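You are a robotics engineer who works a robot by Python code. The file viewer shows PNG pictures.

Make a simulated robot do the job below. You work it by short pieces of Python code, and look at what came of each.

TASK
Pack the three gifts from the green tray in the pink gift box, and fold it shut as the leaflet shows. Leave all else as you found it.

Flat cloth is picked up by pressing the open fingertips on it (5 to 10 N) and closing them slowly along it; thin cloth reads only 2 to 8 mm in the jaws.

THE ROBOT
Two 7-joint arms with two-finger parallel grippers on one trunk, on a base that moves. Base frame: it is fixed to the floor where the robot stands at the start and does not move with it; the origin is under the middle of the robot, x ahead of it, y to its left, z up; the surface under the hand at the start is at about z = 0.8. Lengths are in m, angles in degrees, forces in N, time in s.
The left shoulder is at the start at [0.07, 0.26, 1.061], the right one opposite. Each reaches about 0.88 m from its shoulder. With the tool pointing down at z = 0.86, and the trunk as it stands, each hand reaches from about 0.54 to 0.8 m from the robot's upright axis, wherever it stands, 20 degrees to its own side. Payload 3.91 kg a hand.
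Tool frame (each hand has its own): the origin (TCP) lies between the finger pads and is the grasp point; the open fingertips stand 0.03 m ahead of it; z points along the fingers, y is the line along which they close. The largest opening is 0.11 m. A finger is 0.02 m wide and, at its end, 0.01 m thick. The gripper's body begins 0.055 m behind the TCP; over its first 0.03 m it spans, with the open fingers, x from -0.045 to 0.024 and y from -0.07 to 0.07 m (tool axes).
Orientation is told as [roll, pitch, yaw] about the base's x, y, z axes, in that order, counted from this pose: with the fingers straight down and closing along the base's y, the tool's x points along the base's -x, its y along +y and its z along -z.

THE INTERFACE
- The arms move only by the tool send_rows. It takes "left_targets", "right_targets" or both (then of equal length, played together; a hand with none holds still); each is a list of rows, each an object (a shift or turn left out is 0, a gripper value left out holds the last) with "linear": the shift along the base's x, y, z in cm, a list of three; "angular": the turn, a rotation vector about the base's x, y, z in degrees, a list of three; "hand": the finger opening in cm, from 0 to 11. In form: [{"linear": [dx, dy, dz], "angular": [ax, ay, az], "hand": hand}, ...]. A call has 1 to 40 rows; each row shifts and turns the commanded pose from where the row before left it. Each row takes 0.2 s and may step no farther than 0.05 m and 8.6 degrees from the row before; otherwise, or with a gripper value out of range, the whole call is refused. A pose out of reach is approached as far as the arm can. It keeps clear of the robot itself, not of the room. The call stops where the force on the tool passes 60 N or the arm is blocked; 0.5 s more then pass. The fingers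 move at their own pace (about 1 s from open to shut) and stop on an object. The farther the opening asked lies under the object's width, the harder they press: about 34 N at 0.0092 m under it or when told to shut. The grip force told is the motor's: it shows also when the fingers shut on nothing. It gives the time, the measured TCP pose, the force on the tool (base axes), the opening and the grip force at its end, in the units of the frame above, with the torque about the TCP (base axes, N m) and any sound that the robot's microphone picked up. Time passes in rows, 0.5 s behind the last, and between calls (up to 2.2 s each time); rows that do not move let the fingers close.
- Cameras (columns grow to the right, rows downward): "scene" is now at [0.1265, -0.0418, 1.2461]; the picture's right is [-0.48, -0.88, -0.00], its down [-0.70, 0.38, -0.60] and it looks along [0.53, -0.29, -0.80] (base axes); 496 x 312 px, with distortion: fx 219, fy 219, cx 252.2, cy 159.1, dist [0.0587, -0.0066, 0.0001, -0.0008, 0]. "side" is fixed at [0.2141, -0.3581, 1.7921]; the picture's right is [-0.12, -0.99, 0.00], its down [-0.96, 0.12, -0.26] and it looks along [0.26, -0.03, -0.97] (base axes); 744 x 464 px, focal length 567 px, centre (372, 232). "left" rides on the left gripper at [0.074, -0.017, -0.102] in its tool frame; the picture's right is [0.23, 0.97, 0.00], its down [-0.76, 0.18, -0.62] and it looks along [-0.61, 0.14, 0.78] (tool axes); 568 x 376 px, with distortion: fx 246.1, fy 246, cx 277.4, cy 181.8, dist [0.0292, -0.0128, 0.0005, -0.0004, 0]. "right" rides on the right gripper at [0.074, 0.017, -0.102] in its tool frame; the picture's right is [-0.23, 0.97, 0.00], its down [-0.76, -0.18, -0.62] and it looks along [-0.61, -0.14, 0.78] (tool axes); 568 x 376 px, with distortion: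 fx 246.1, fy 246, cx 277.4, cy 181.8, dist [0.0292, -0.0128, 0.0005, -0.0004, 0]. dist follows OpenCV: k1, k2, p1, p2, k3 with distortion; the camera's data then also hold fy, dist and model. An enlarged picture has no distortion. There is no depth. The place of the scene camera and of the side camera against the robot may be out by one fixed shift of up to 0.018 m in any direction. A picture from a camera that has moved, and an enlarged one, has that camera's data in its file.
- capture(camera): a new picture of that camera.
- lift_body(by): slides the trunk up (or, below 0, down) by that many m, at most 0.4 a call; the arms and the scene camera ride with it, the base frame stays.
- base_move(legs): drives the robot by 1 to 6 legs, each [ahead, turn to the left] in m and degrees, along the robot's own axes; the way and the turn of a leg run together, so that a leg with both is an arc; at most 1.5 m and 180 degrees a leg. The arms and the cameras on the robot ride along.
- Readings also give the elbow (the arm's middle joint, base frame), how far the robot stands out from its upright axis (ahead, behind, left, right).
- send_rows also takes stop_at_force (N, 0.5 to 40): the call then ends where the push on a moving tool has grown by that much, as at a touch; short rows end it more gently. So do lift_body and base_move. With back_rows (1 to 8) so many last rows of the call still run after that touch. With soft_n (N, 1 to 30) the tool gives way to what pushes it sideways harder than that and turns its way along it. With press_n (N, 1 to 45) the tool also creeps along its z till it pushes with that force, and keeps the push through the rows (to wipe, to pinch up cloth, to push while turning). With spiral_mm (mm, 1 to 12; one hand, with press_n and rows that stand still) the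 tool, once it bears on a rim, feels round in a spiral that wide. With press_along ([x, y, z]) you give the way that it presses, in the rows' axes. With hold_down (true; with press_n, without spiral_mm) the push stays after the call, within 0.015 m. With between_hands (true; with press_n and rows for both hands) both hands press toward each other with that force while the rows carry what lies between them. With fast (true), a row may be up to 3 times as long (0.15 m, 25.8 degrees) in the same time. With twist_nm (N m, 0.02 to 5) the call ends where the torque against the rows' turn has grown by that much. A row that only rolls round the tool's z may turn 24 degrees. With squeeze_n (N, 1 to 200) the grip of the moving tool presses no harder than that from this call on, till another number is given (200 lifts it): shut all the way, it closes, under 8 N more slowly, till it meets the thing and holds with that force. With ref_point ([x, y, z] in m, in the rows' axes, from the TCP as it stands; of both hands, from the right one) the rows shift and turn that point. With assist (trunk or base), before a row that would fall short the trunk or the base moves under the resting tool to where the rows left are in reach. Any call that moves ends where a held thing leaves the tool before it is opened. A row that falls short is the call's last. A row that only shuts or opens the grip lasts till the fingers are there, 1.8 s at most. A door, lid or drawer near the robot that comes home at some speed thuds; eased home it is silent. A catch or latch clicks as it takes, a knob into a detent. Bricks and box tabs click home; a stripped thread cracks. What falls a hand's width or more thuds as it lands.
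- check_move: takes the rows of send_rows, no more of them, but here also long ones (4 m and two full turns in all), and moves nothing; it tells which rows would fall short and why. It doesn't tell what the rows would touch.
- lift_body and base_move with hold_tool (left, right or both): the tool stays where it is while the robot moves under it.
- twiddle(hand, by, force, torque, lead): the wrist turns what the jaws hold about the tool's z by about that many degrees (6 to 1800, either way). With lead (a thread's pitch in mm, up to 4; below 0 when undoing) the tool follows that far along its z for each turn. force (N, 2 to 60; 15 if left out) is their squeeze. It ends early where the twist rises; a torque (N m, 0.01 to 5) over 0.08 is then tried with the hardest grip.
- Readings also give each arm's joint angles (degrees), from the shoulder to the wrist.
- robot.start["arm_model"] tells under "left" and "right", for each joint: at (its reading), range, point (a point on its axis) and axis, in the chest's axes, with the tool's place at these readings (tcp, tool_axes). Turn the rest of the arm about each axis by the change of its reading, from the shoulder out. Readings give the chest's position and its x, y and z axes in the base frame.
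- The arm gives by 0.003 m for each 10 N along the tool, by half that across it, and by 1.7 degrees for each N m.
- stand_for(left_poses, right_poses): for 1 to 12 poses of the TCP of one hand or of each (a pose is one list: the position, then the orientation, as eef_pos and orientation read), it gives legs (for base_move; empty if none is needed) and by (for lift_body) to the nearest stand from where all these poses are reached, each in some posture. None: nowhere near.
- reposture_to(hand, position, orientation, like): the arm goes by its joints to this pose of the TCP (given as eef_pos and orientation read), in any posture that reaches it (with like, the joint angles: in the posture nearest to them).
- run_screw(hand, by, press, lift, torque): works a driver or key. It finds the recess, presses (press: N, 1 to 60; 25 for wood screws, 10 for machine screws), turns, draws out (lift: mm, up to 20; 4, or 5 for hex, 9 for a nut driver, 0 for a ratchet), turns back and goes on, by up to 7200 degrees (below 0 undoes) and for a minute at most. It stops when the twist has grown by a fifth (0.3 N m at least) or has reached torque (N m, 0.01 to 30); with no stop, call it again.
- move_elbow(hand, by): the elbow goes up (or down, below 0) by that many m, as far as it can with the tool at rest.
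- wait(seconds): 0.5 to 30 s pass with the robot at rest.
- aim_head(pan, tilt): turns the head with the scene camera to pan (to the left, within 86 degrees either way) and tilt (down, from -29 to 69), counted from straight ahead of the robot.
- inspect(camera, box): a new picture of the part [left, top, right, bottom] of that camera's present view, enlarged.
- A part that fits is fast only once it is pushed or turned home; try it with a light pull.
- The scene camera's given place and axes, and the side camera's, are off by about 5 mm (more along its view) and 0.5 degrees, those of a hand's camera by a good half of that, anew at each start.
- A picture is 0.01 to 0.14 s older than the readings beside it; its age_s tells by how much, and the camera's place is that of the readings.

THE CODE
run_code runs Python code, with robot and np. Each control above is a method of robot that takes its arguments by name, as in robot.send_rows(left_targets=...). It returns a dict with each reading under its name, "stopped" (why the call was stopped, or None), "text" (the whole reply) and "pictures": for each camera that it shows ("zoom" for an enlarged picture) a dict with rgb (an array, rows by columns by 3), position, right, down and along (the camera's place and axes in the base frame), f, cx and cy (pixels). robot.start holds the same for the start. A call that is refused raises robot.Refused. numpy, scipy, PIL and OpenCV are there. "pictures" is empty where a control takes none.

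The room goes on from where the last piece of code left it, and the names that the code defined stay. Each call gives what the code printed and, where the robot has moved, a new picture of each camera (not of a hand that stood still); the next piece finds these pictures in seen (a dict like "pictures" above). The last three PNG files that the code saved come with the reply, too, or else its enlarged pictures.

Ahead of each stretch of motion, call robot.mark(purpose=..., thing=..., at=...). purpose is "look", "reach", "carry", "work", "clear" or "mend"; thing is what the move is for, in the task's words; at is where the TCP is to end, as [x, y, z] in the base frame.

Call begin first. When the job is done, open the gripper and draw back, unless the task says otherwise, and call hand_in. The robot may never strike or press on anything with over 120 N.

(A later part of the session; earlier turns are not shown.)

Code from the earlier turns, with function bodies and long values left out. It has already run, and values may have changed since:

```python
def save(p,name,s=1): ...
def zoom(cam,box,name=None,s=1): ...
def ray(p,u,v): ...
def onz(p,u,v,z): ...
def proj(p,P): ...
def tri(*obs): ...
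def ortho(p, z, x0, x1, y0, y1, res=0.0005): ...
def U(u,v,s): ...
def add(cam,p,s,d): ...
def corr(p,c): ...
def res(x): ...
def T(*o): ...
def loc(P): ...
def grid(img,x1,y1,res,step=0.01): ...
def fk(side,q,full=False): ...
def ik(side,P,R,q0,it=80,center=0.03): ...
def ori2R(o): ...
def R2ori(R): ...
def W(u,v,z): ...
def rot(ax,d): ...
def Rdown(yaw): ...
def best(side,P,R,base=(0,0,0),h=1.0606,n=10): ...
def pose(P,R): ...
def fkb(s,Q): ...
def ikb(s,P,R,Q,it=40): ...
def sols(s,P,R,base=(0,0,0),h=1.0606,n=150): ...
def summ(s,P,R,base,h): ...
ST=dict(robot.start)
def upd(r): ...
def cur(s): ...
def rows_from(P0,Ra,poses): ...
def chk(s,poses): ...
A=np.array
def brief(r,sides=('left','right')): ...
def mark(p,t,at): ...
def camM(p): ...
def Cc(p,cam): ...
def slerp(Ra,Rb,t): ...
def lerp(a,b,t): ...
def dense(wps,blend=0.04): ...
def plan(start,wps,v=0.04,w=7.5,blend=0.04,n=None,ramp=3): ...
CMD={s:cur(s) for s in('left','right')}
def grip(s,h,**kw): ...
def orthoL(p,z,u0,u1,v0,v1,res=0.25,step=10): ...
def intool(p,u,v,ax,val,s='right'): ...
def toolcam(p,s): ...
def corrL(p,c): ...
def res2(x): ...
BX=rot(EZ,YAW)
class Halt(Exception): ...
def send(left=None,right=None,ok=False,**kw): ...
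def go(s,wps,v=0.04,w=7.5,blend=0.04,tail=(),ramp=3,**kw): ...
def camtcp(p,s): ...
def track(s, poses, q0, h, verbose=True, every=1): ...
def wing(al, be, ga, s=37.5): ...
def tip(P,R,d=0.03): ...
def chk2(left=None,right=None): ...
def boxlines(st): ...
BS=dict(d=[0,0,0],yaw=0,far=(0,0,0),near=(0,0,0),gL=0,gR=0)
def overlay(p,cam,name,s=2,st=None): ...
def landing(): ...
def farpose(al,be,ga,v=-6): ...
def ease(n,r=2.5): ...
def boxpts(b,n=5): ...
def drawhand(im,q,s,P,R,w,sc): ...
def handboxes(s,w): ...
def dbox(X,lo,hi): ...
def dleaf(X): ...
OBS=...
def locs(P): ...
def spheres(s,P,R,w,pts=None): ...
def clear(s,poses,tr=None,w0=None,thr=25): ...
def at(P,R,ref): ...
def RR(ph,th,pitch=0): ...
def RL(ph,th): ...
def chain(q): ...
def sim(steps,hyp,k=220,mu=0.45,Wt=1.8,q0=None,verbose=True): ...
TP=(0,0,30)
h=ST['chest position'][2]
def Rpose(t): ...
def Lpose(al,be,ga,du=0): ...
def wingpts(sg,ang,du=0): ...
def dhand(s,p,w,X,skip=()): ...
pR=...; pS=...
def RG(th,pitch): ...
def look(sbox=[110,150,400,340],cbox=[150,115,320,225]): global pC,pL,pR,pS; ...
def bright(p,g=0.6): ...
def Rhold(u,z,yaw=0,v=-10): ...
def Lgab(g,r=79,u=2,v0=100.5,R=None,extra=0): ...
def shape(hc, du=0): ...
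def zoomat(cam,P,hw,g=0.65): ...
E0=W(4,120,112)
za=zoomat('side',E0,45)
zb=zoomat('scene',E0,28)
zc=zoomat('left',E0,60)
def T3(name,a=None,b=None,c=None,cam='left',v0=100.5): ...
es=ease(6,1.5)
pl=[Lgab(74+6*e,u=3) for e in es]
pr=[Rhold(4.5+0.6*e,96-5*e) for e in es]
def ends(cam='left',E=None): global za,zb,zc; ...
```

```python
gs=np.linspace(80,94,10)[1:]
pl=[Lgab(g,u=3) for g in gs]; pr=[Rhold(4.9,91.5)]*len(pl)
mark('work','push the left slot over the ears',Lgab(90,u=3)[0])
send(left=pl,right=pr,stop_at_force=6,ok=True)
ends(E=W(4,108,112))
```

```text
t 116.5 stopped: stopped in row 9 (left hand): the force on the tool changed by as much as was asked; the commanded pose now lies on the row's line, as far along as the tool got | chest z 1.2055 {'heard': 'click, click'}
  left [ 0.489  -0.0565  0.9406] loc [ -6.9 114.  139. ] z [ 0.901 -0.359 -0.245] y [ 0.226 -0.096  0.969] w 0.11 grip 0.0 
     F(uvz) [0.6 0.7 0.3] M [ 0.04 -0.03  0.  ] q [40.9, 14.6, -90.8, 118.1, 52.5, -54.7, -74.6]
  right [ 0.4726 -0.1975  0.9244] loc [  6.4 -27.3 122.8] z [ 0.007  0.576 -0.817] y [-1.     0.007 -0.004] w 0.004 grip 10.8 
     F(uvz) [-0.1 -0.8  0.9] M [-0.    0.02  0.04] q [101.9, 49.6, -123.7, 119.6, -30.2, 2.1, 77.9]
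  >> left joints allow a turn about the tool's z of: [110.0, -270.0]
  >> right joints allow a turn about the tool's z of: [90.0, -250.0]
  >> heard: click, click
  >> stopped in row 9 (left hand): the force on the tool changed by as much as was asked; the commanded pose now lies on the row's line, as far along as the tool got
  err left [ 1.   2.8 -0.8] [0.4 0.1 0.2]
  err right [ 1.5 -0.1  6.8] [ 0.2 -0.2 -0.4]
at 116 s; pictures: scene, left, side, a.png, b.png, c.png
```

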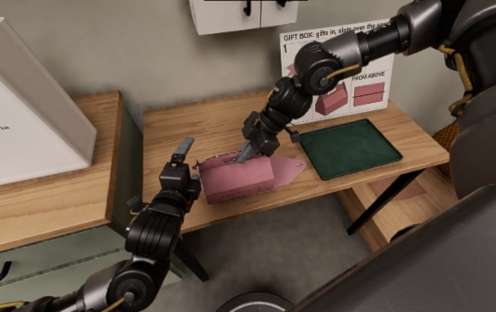

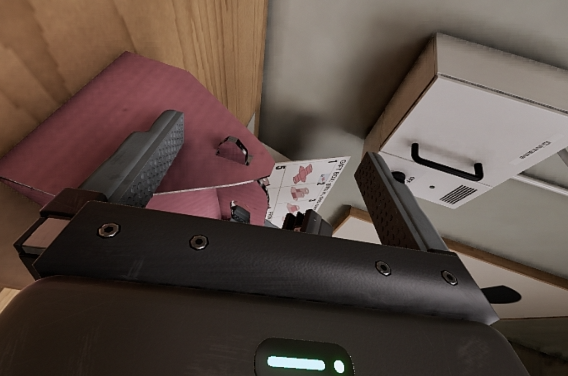

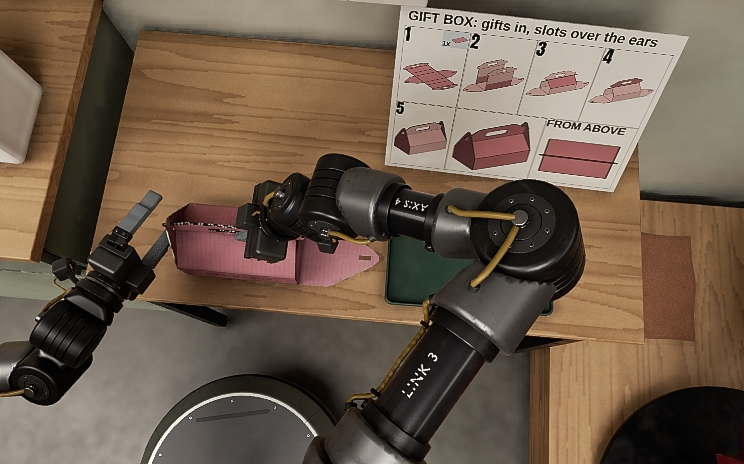

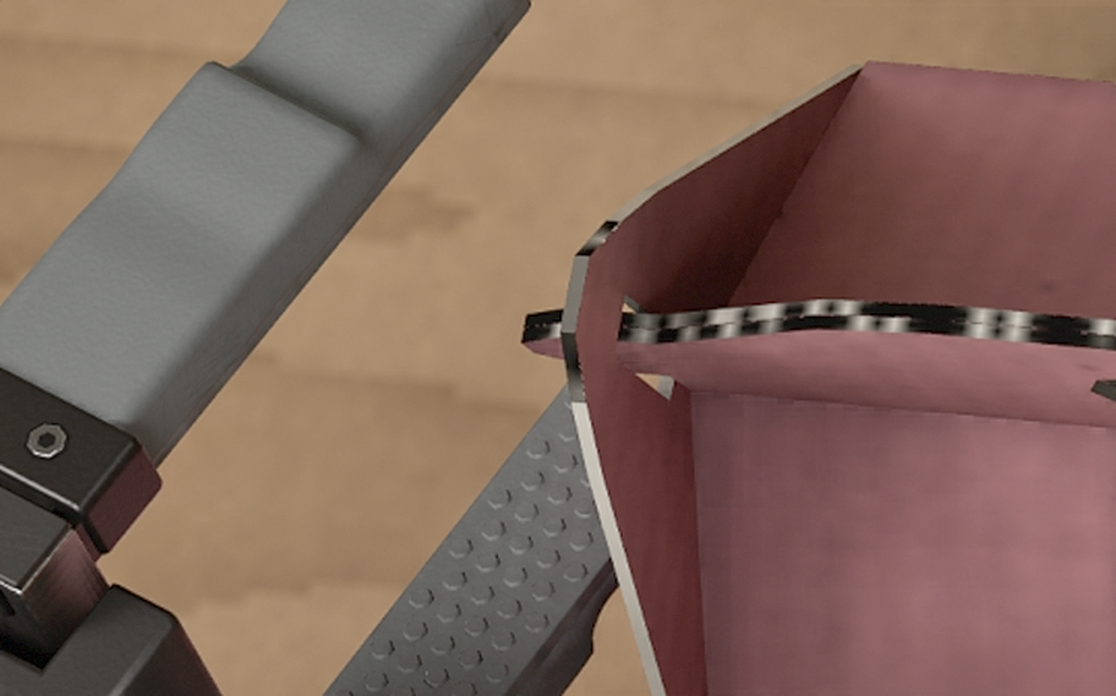

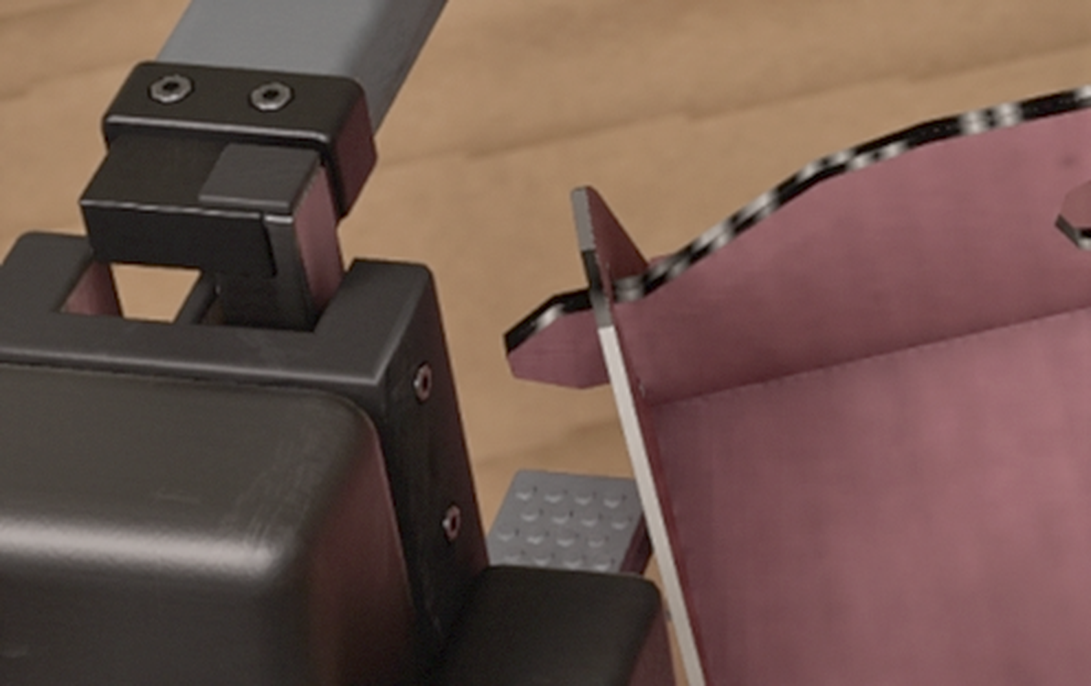

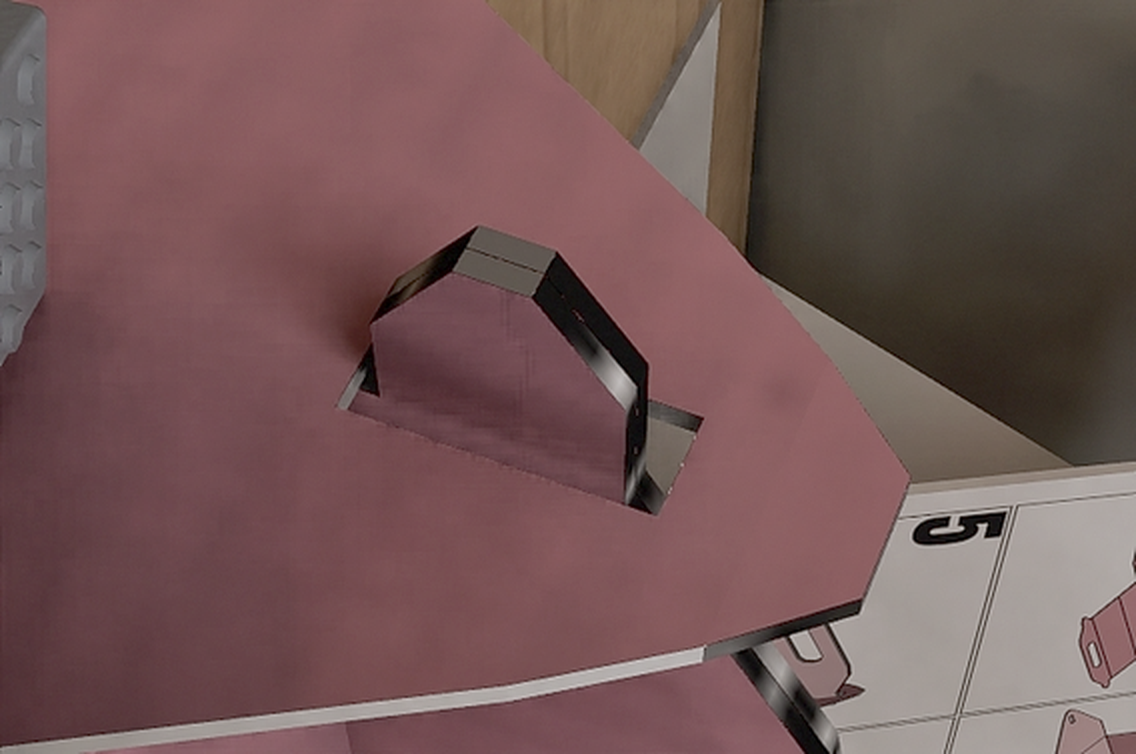

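```python
BS['gL']=90; BS['d']=[5.3,0.3,0]; BS['yaw']=-0.15; shape(93)
look(); overlay(pS,'side','c.png',1.5)
def allpts(st=None): return locs(np.vstack([np.linspace(a,b,25) for l in boxlines(st or BS) for a,b in zip(l,l[1:])]))
OBS.pop('box',None)
Lh=RL(90,55)
def Lhold(u,z,v=12): return at(W(u,v,z),Lh,TP)
Mir=BX@np.diag([1,-1,1.])@BX.T
def mirR(R): return Mir@R@np.diag([1,-1,1.])
Rgr=mirR(RG(60,15)); RC=(-10,55,30)
def Rgab(g,r=79,u=3,v0=-100.0):
    a=np.radians(g); return at(W(u,v0-r*np.cos(a)-np.sin(a),0.3+r*np.sin(a)-np.cos(a)),Rgr,RC)
Rwait=at(W(-66,-205,17),Rgr,RC); Rin=at(W(-3,-177,17),Rgr,RC)
P,R=CMD['left']; Le=Lhold(5.6,103)
wl=[(P+BX@A([-8,40,15])/1000,R,11),(W(0,120,205),slerp(R,Lh,0.55),3),(Le[0]-Lh[:,2]*0.065,Lh,3),Le+(3,)]
P,R=CMD['right']
wr=[(P-R[:,2]*0.07,R,3),(W(-50,-170,185),slerp(R,Rgr,0.4),3),(W(-82,-220,125),slerp(R,Rgr,0.85),11),Rwait+(11,)]
pr=[(P,R,3)]*2+plan((P,R),wr,v=0.035,blend=0.025); pl=plan(CMD['left'],wl,v=0.025,blend=0.025); print(len(pl),len(pr))
n=max(len(pl),len(pr))+2; pl=plan(CMD['left'],wl,v=0.02,blend=0.025,n=n); pr=[(P,R,3)]*2+plan((P,R),wr,v=0.035,blend=0.025,n=n-2)
X=allpts()
for i in range(0,n,1):
    XR,rr,_=spheres('right',pr[i][0],pr[i][1],pr[i][2]); XL,rl,_=spheres('left',pl[i][0],pl[i][1],11)
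    dd=(np.linalg.norm(XR[:,None]-XL[None],axis=2)-rr[:,None]-rl[None]).min()
    print(i,pl[i][2],dhand('left',pl[i],pl[i][2],X),dhand('left',pl[i],11,X),pr[i][2],dhand('right',pr[i],pr[i][2],X),round(dd))
tl=track('left',pl+[Lhold(5.6,140)],ST['left_joint angles'],h,every=5); clear('left',pl,tl)
ex_=[Rin]+[Rgab(g) for g in(20,45,70,92)]
tr=track('right',pr+ex_,ST['right_joint angles'],h,every=4); clear('right',pr+ex_,tr)
chk2(pl+[Lhold(5.6,140)]+[Le]*4,pr+ex_)
```

```text
17 17
0 11 (8.4, 'f-') (8.4, 'f-') 3 (12.6, 'f+') 109
1 11 (15.1, 'f-') (15.1, 'f-') 3 (12.6, 'f+') 117
2 11 (21.7, 'f-') (21.7, 'f-') 3 (12.7, 'f+') 135
3 3 (20.0, 'f-') (20.7, 'f-') 3 (12.8, 'f+') 148
4 3 (23.3, 'f-') (21.2, 'f-') 3 (13.1, 'f+') 160
5 3 (18.8, 'f-') (19.3, 'f-') 3 (18.7, 'f-') 176
6 3 (18.5, 'f-') (18.4, 'f-') 3 (29.6, 'f-') 191
7 3 (21.9, 'f-') (22.5, 'f-') 3 (40.1, 'f-') 203
8 3 (23.4, 'f-') (25.8, 'f-') 3 (53.1, 'f-') 216
9 3 (22.6, 'f-') (28.7, 'f-') 3 (67.0, 'f-') 226
10 3 (23.1, 'f-') (33.7, 'f-') 11 (84.0, 'f-') 233
11 3 (25.5, 'f-') (40.3, 'f-') 11 (86.7, 'f-') 232
12 3 (23.3, 'f-') (48.5, 'f-') 11 (89.0, 'f-') 228
13 3 (16.9, 'f-') (52.8, 'f-') 11 (90.1, 'f+') 223
14 3 (13.7, 'f-') (53.7, 'f-') 11 (81.9, 'f+') 217
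15 3 (13.8, 'f-') (46.5, 'body') 11 (70.8, 'f+') 212
16 3 (13.7, 'f-') (35.5, 'body') 11 (56.4, 'f+') 205
17 3 (13.7, 'f-') (30.4, 'body') 11 (46.1, 'f+') 198
18 3 (13.7, 'f-') (26.8, 'body') 11 (41.6, 'f+') 195
0 [ -7.8 118.7 140.8] e0.0000 m25 [ 41.  15. -91. 119.  52. -55. -74.] elb [-257.  456.  122.] wr [-226.  225.  139.]
5 [ -7.7 137.6 178.6] e0.0000 m19 [ 66.  18. -75. 125. -59. -62.  44.] elb [-168.  495.  262.] wr [-134.  272.  326.]
10 [  1.7 103.1 196.9] e0.0000 m27 [ 91.  13. -89. 109. -56. -17.  73.] elb [-127.  469.  409.] wr [-71. 241. 411.]
15 [  5.6  46.8 152.6] e0.0000 m26 [ 86.   3. -90.  86. -56.   8.  72.] elb [-110.  406.  377.] wr [ -4. 197. 373.]
19 [  5.6  29.2 164.6] e0.0000 m23 [ 88.   1. -91.  85. -56.   9.  74.] elb [-107.  390.  389.] wr [ -6. 180. 385.]
left close: {}
0 [  6.4 -27.3 122.8] e0.0000 m24 [ 101.   50. -122.  120.  -31.    2.   78.] elb [ -62. -384.  440.] wr [   2. -181.  342.]
4 [  5.9 -56.5 163.8] e0.0000 m21 [ 108.   55. -122.  122.  -36.    7.   79.] elb [ -87. -414.  462.] wr [  -6. -209.  383.]
8 [ -35.1 -142.7  183.7] e0.0000 m2 [ 115.   77. -123.  141.  -42.  -12.   61.] elb [-193. -504.  435.] wr [-105. -291.  393.]
12 [ -65.5 -194.2  156. ] e0.0342 m0 [ 106.   99. -136.  144.  -15.  -30.   11.] elb [-323. -547.  373.] wr [-194. -365.  300.]
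16 [ -77.6 -220.6   99.7] e0.0000 m1 [  58.   80. -145.  138.   68.  -12.  -50.] elb [-240. -521.  337.] wr [-292. -360.  175.]
20 [  -4.8 -190.6   87.3] e0.0000 m15 [  54.   72. -129.  128.   63.  -18.  -45.] elb [-204. -497.  307.] wr [-220. -335.  139.]
23 [  -4.8 -114.3  140.2] e0.0000 m2 [  56.   63. -127.  141.   73.  -33.  -62.] elb [-157. -458.  280.] wr [-216. -260.  170.]
right close: {('table', 'f+'): (6.9, 19), ('table', 'F+'): (9.8, 19), ('tray', 'f+'): (10.1, 18), ('tray', 'F+'): (9.6, 18), ('table', 'body'): (22.6, 19), ('tray', 'body'): (10.6, 19)}
right hand would fall short: row 11, 12, 13, 14, 15, 16, 17, 18, 19, 20 (row 11: joint 3, 4 at its end (1 is at the shoulder); short by 0.017 m and 7.0 degrees; another posture of the arm reaches the last pose; with assist the robot looks for a place from which the rows are in reach)
at 116 s; pictures: scene, side, c.png
```

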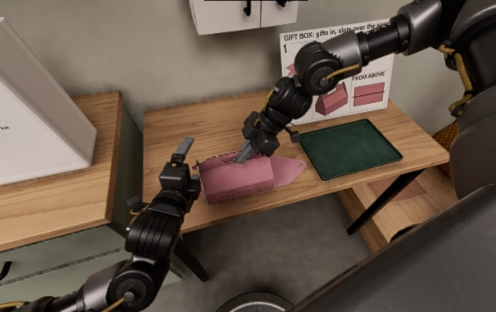

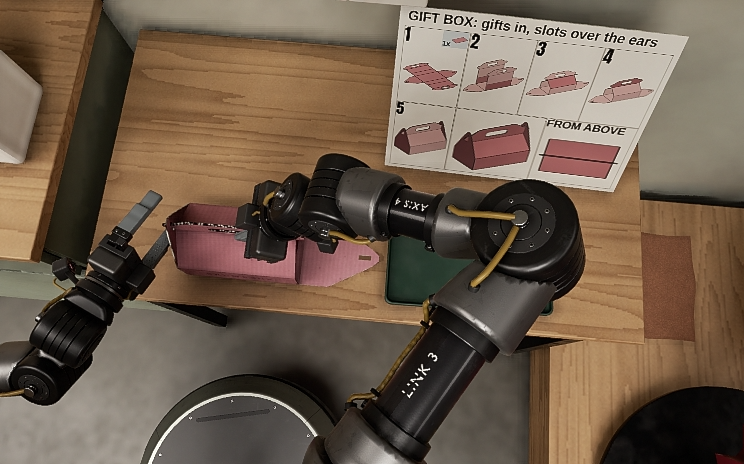

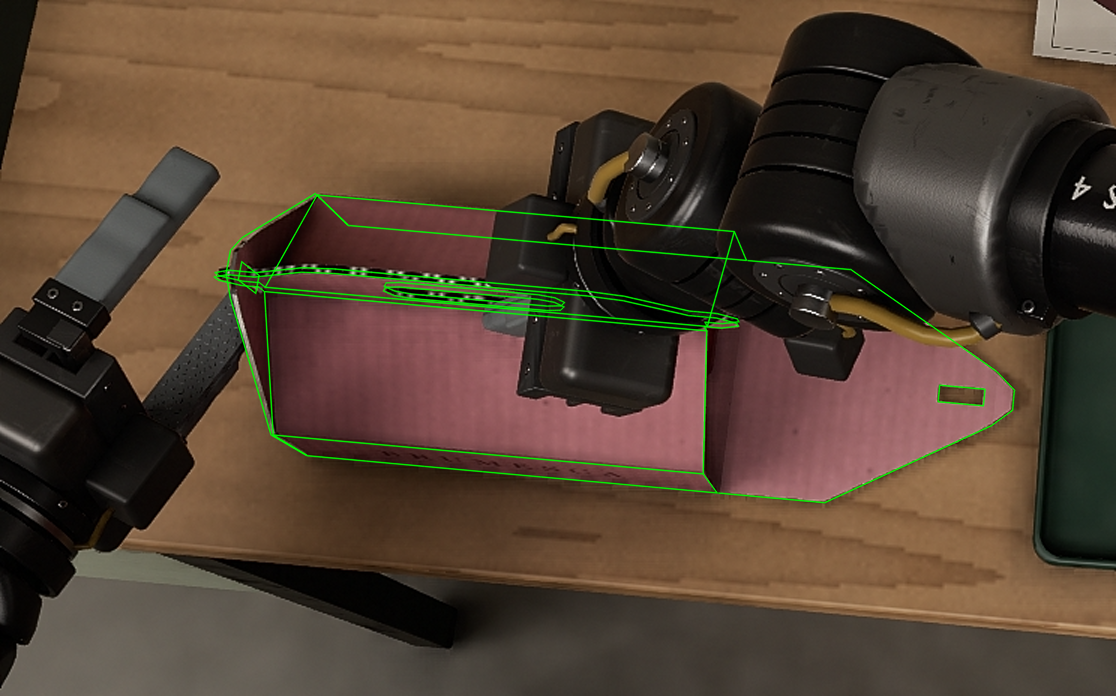

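```python
Rgr=mirR(RG(20,15))
Rwait=at(W(-52,-222,22),Rgr,RC); Rin=at(W(0,-180,19),Rgr,RC)
P,R=CMD['right']
wr=[(P-R[:,2]*0.07,R,3),(W(-20,-180,180),slerp(R,Rgr,0.4),11),(W(-48,-240,125),slerp(R,Rgr,0.85),11),Rwait+(11,)]
pr=[(P,R,3)]*2+plan((P,R),wr,v=0.035,blend=0.025,n=n-2)
for i in range(0,n,2): print(i,pr[i][2],dhand('right',pr[i],pr[i][2],X))
print(dhand('right',pr[-1],11,X),dhand('right',pr[-1],11,X+[0,0,20]),dhand('right',pr[-1],11,X+[0,0,40]),dhand('right',Rin,11,X+[0,0,40]))
ex_=[Rin]+[Rgab(g,u=0) for g in(20,45,70,92)]
for g in(20,45,70,90): st=dict(BS); st['gR']=g; print(g,dhand('right',Rgab(g,u=0),11,allpts(st),('f+',)))
tr=track('right',pr+ex_,ST['right_joint angles'],h,every=4); clear('right',pr+ex_,tr)
chk2(pl+[Lhold(5.6,143)]+[Le]*4,pr+ex_)
```

```text
0 3 (12.6, 'f+')
2 3 (12.7, 'f+')
4 3 (13.1, 'f+')
6 11 (59.9, 'f+')
8 11 (69.8, 'f+')
10 11 (84.2, 'f-')
12 11 (87.6, 'f-')
14 11 (68.9, 'f+')
16 11 (42.1, 'f+')
18 11 (26.6, 'f+')
(26.6, 'f+') (22.5, 'f+') (29.4, 'f+') (7.7, 'F+')
20 (4.8, 'F+')
45 (16.9, 'F+')
70 (26.1, 'F+')
90 (25.9, 'F+')
0 [  6.4 -27.3 122.8] e0.0000 m24 [ 101.   50. -123.  120.  -31.    2.   78.] elb [ -62. -384.  440.] wr [   2. -181.  342.]
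4 [  5.7 -60.  167.5] e0.0000 m21 [ 109.   56. -123.  123.  -36.    8.   78.] elb [ -90. -417.  464.] wr [  -7. -212.  386.]
8 [ -14.  -153.9  180. ] e0.0000 m13 [ 112.   80. -123.  130.  -35.    5.   42.] elb [-211. -514.  421.] wr [ -75. -330.  372.]
12 [ -34.  -210.   152.5] e0.0000 m16 [ 106.   96. -130.  127.  -20.   13.   -1.] elb [-306. -545.  380.] wr [-134. -408.  299.]
16 [ -47.8 -239.6  102. ] e0.0000 m20 [  74.   91. -126.  114.   15.   31.  -31.] elb [-284. -540.  381.] wr [-163. -449.  203.]
20 [   4.4 -191.9   87.3] e0.0000 m26 [  67.   79. -120.  108.   22.   28.  -31.] elb [-218. -514.  352.] wr [-109. -411.  172.]
23 [   4.4 -115.5  140.2] e0.0000 m23 [  76.   77. -120.  121.   15.   13.  -29.] elb [-196. -505.  361.] wr [ -97. -349.  217.]
right close: {('tray', 'f+'): (4.4, 18), ('tray', 'F+'): (2.8, 18), ('table', 'f+'): (8.9, 19), ('table', 'F+'): (11.8, 19), ('tray', 'body'): (12.6, 19), ('table', 'body'): (24.6, 19)}
every row is in reach
at 116 s; pictures: scene, side
```

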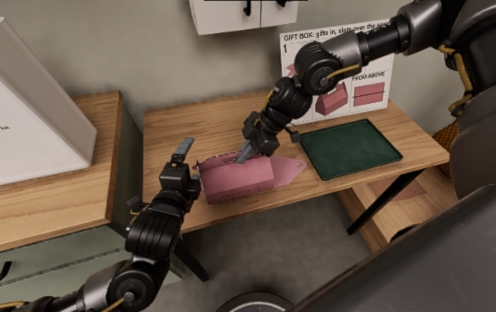

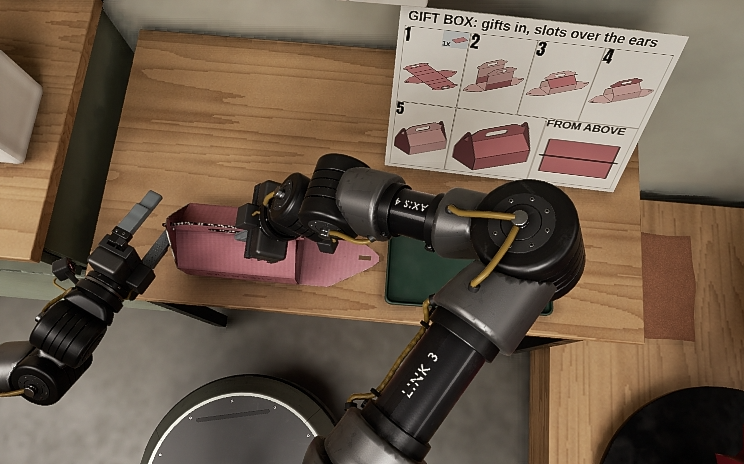

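```python
mark('reach','the handles of the gift box',Le[0])
P,R=CMD['left']
pl=plan(CMD['left'],[(P+BX@A([-8,42,15])/1000,R,11),(W(0,122,207),slerp(R,Lh,0.55),3),(Le[0]-Lh[:,2]*0.075,Lh,3)],v=0.025,blend=0.025)
send(left=pl)
ends(E=W(4,108,112))
```

```text
t 121.1 stopped: None | chest z 1.2056 {}
  left [ 0.4911 -0.0998  0.9915] loc [  4.2  72.1 189.9] z [ 0.004 -0.575 -0.818] y [1.    0.004 0.001] w 0.0295 grip 0.0 
     F(uvz) [ 0.5 -0.4  0.2] M [ 0.    0.03 -0.01] q [82.3, 5.9, -75.7, 88.0, -70.2, 4.2, 69.2]
  >> left joints allow a turn about the tool's z of: [270.0, -100.0]
  err left [-1.4 -0.1  0.9] [-0.1 -0.1  0.3]
at 121 s; pictures: scene, left, side, a.png, b.png, c.png
```

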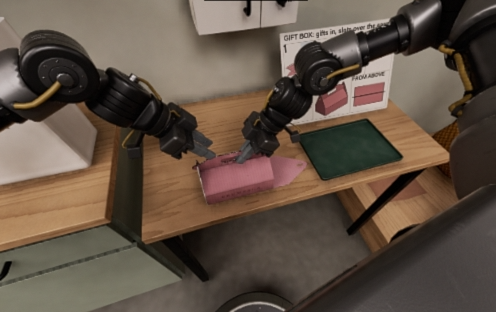

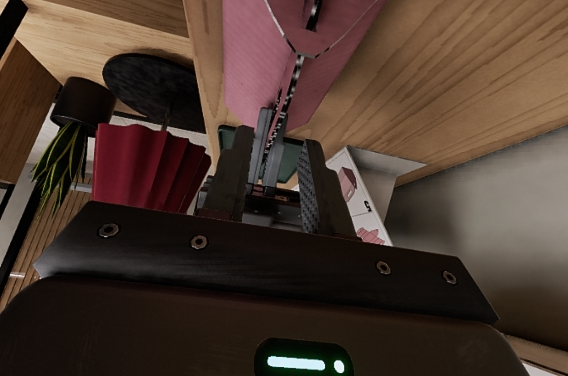

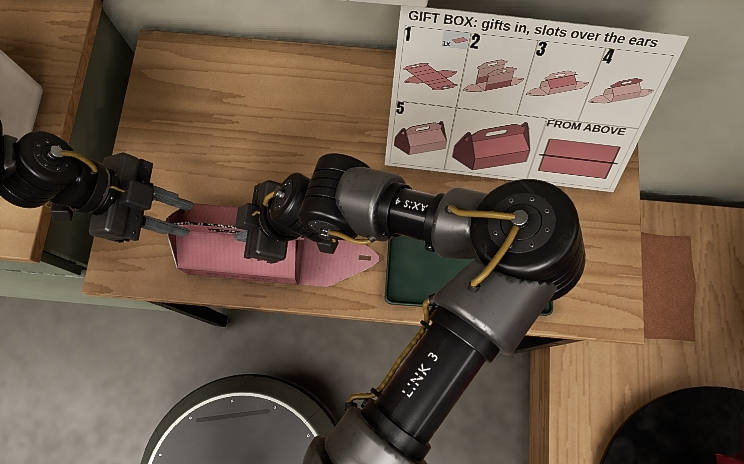

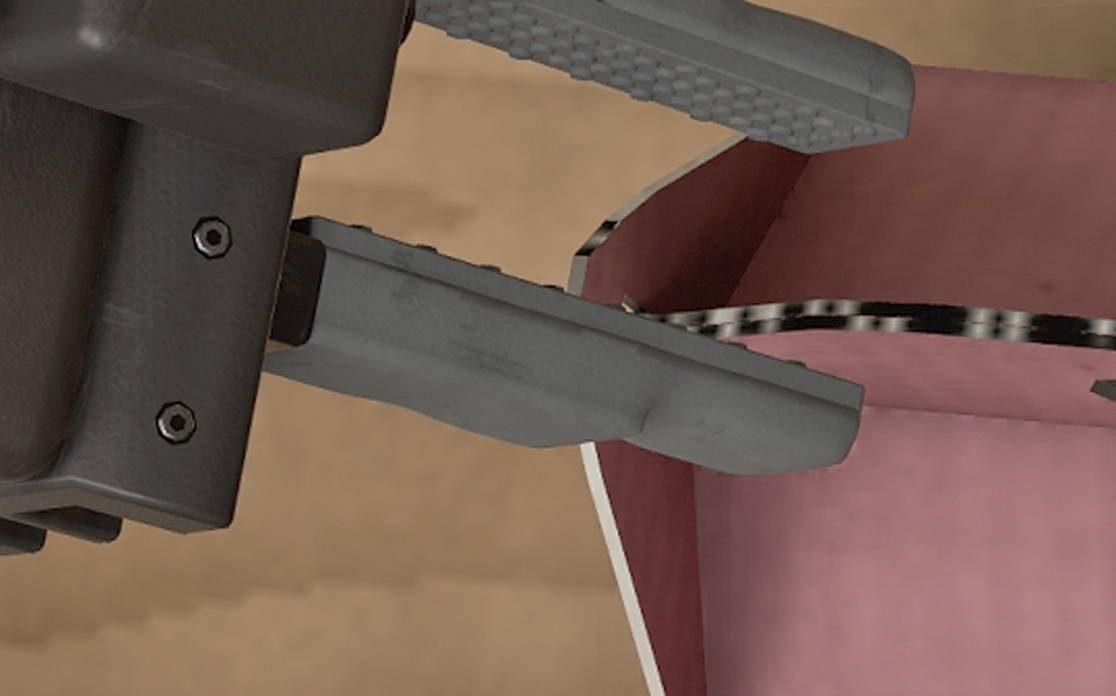

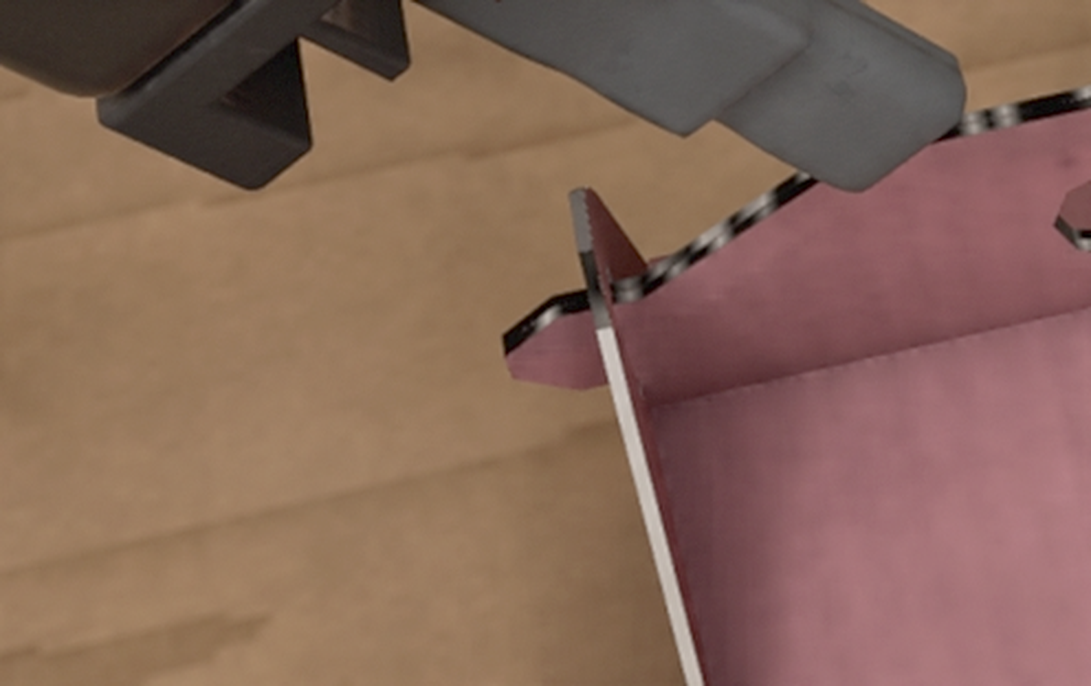

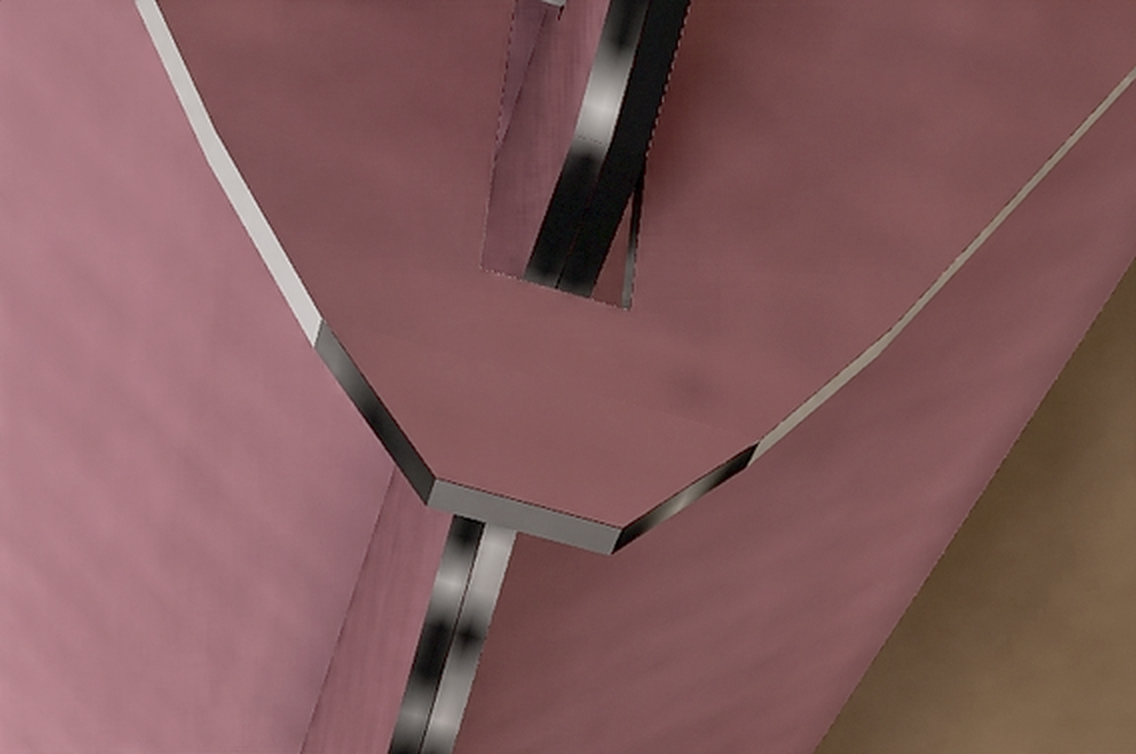

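```python
Rwait=at(W(-52,-222,33),Rgr,RC)
P,R=CMD['right']
wr=[(P-R[:,2]*0.07,R,3),(W(-20,-180,180),slerp(R,Rgr,0.4),11),(W(-48,-240,130),slerp(R,Rgr,0.87),11),Rwait+(11,)]
pr=[(P,R,3)]*3+plan((P,R),wr,v=0.035,blend=0.025); n=len(pr)
Le=Lhold(6.3,102.5)
pl=[CMD['left']+(3,)]*7+plan(CMD['left'],[Le+(3,)],n=n-7)
if chk2(pl,pr):
    mark('reach','right end flap of the gift box',Rwait[0])
    send(left=pl+[Le+(3,),Le+(0,)],right=pr+[pr[-1]]*2)
look(); overlay(bright(pR),'right','a.png'); overlay(pS,'side','c.png',1.5)
```

```text
every row is in reach
t 126.5 stopped: None | chest z 1.2058 {}
  left [ 0.4821 -0.1424  0.9291] loc [  4.3  28.6 127.5] z [ 0.005 -0.575 -0.818] y [1.    0.006 0.001] w 0.0035 grip 34.3 
     F(uvz) [-0.3 -0.1  0.5] M [-0.    0.01  0.05] q [76.8, 0.1, -80.1, 81.1, -65.1, -0.6, 64.8]
  right [ 0.3758 -0.3941  0.8939] loc [ -47.4 -239.7   92.3] z [ 0.331  0.906 -0.264] y [-0.094 -0.247 -0.965] w 0.1098 grip 0.0 
     F(uvz) [-0.2 -0.1 -0.6] M [ 0.    0.   -0.03] q [73.2, 88.2, -130.8, 111.2, 21.7, 33.9, -34.9]
  >> left_mean force: [0.13, -0.04, 0.03]
  >> right_mean force: [0.28, 0.0, -0.35]
  >> left joints allow a turn about the tool's z of: [270.0, -110.0]
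  >> right joints allow a turn about the tool's z of: [200.0, -130.0]
  err left [-2.  -0.7  0.5] [-0.1 -0.1  0.4]
  err right [ 0.3 -0.5 -1.5] [-0.2  0.3 -0.1]
at 127 s; pictures: scene, right, left, side, a.png, c.png
```

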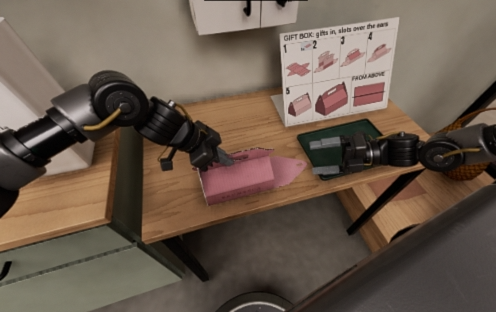

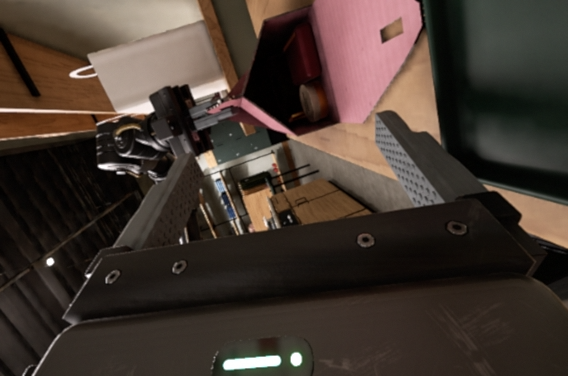

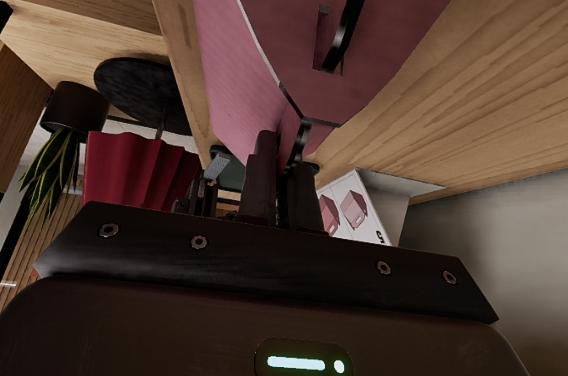

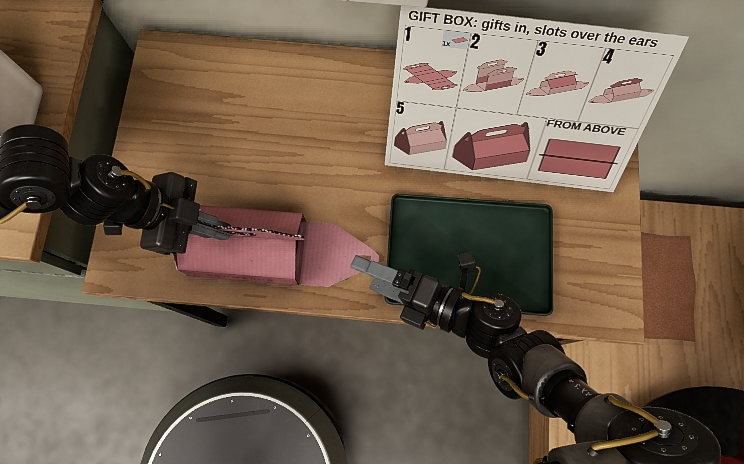

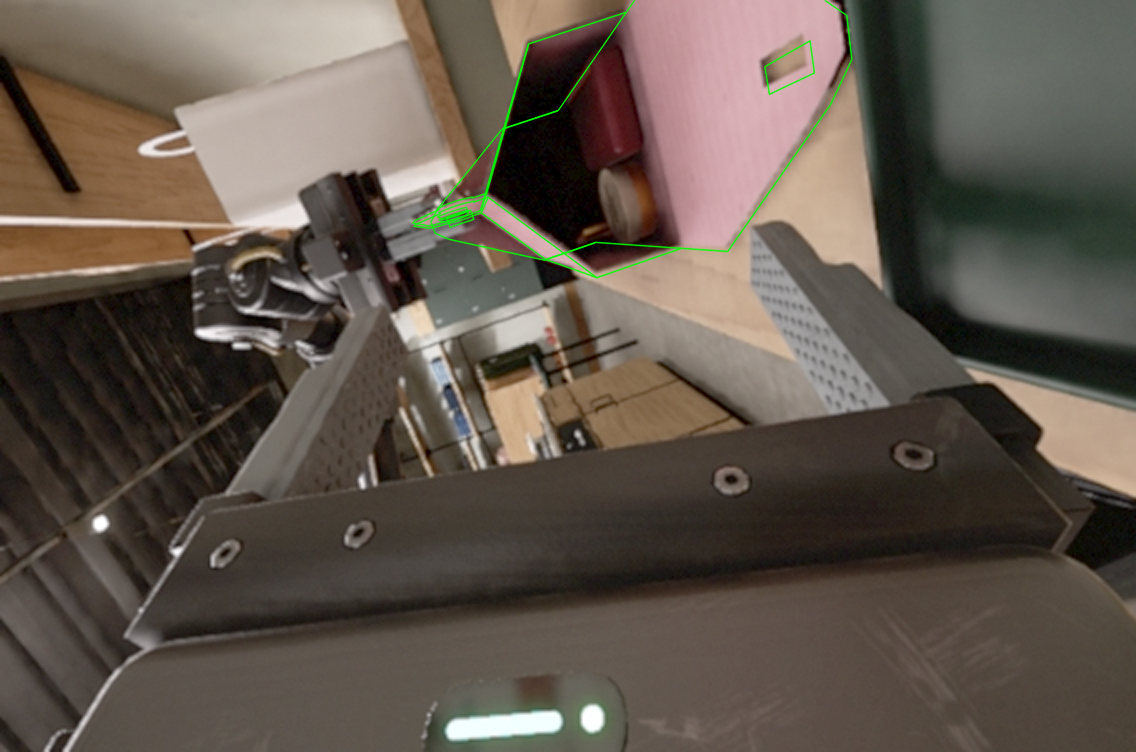

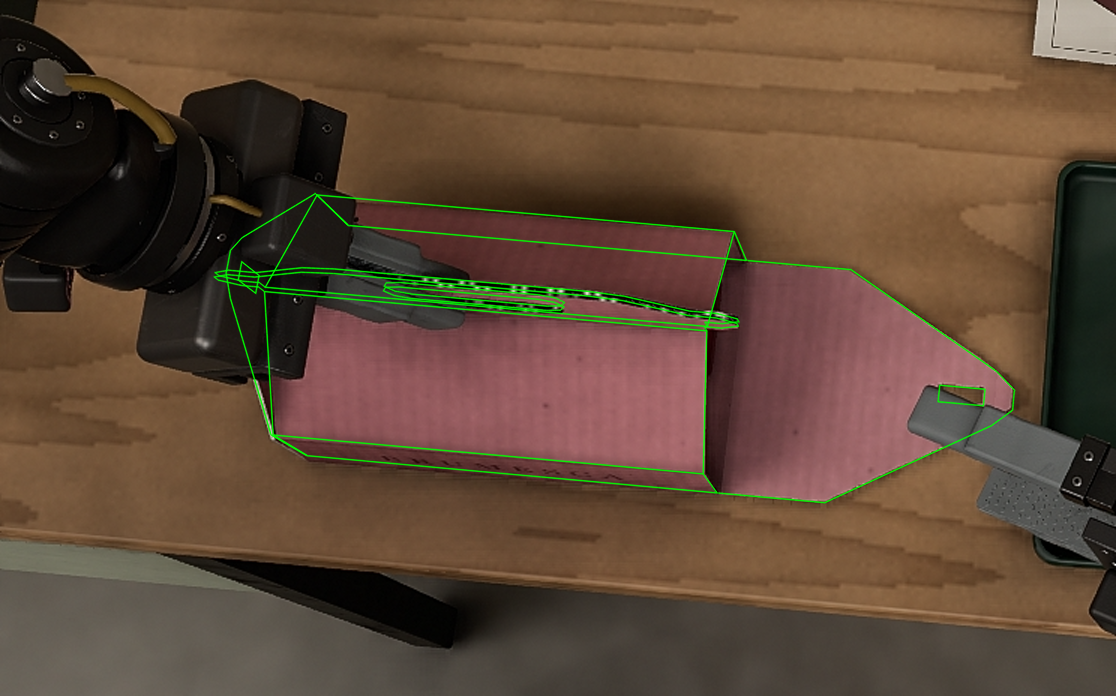

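```python
Lup=Lhold(6.3,146.5); Rin=at(W(0,-180,21),Rgr,RC)
a=plan(CMD['left'],[Lup],v=0.009); b=plan(CMD['right'],[Rin],v=0.018)
pl=a+[Lup]*len(b); pr=[CMD['right']]*len(a)+b
clear('right',pr,w0=11); print([dhand('right',p,11,X+[0,0,44]) for p in b])
mark('work','lift the gift box by its handles to reach under the right end flap',Lup[0])
send(left=pl,right=pr)
es=ease(18,2.5); pr=[Rgab(15+63*e,u=0) for e in es]; a=plan(CMD['left'],[Lhold(6.3,100.5)],n=9); pl=a+[a[-1]]*9
assert ST['left_wrist_force'][2]<-1 and np.linalg.norm(ST['right_wrist_force'])<3
mark('work','fold the right end flap up to the ears',pr[-1][0])
send(left=pl,right=pr)
ends('right',W(5,-118,112))
```

```text
right close: {('table', 'f+'): (10.9, 14), ('tray', 'f+'): (14.7, 9), ('tray', 'F+'): (10.2, 13), ('table', 'F+'): (13.8, 14), ('tray', 'body'): (14.6, 14)}
[(22.2, 'f+'), (17.3, 'f+'), (14.7, 'f+'), (12.4, 'F+'), (10.9, 'F+'), (9.9, 'F+'), (9.6, 'F+')]
t 130.0 stopped: None | chest z 1.2066 {}
  left [ 0.4829 -0.1418  0.9726] loc [  4.9  29.3 171. ] z [ 0.008 -0.574 -0.819] y [1.    0.008 0.004] w 0.0031 grip 34.3 
     F(uvz) [ 0.2 -0.5 -3. ] M [ 0.08 -0.   -0.01] q [80.6, -0.1, -77.2, 82.8, -68.5, 1.4, 68.4]
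  right [ 0.4347 -0.3635  0.8818] loc [   3.9 -197.6   80.2] z [ 0.331  0.906 -0.264] y [-0.094 -0.247 -0.965] w 0.1098 grip 0.2 
     F(uvz) [ 0.   0.8 -0.3] M [ 0.    0.04 -0.01] q [67.3, 78.8, -122.2, 106.6, 23.3, 28.7, -30.4]
  >> left joints allow a turn about the tool's z of: [280.0, -110.0]
  >> right joints allow a turn about the tool's z of: [200.0, -140.0]
  err left [-1.4  0.1 -0. ] [ 0.  -0.2  0.5]
  err right [-0.5 -0.3 -1.6] [-0.2  0.3 -0.1]
t 134.0 stopped: None | chest z 1.2066 {}
  left [ 0.4841 -0.1436  0.929 ] loc [  6.5  27.8 127.4] z [ 0.004 -0.576 -0.817] y [1.    0.004 0.001] w 0.0031 grip 33.7 
     F(uvz) [-0.   0.5  4.3] M [0.03 0.03 0.01] q [76.5, 0.0, -79.6, 80.8, -65.4, -0.7, 64.3]
  right [ 0.4473 -0.3026  0.9393] loc [   3.5 -135.4  137.7] z [ 0.333  0.905 -0.264] y [-0.093 -0.247 -0.965] w 0.1098 grip 0.1 
     F(uvz) [-0.6 -0.6 -0.8] M [-0.03  0.03 -0.02] q [73.0, 79.1, -116.9, 119.1, 13.9, 16.0, -29.4]
  >> left joints allow a turn about the tool's z of: [270.0, -110.0]
  >> right joints allow a turn about the tool's z of: [200.0, -140.0]
  err left [ 0.2 -1.4  2.4] [-0.2 -0.1  0.3]
  err right [-0.8 -0.7 -0.5] [-0.2  0.2 -0.2]
at 134 s; pictures: scene, right, side, a.png, b.png, c.png
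```

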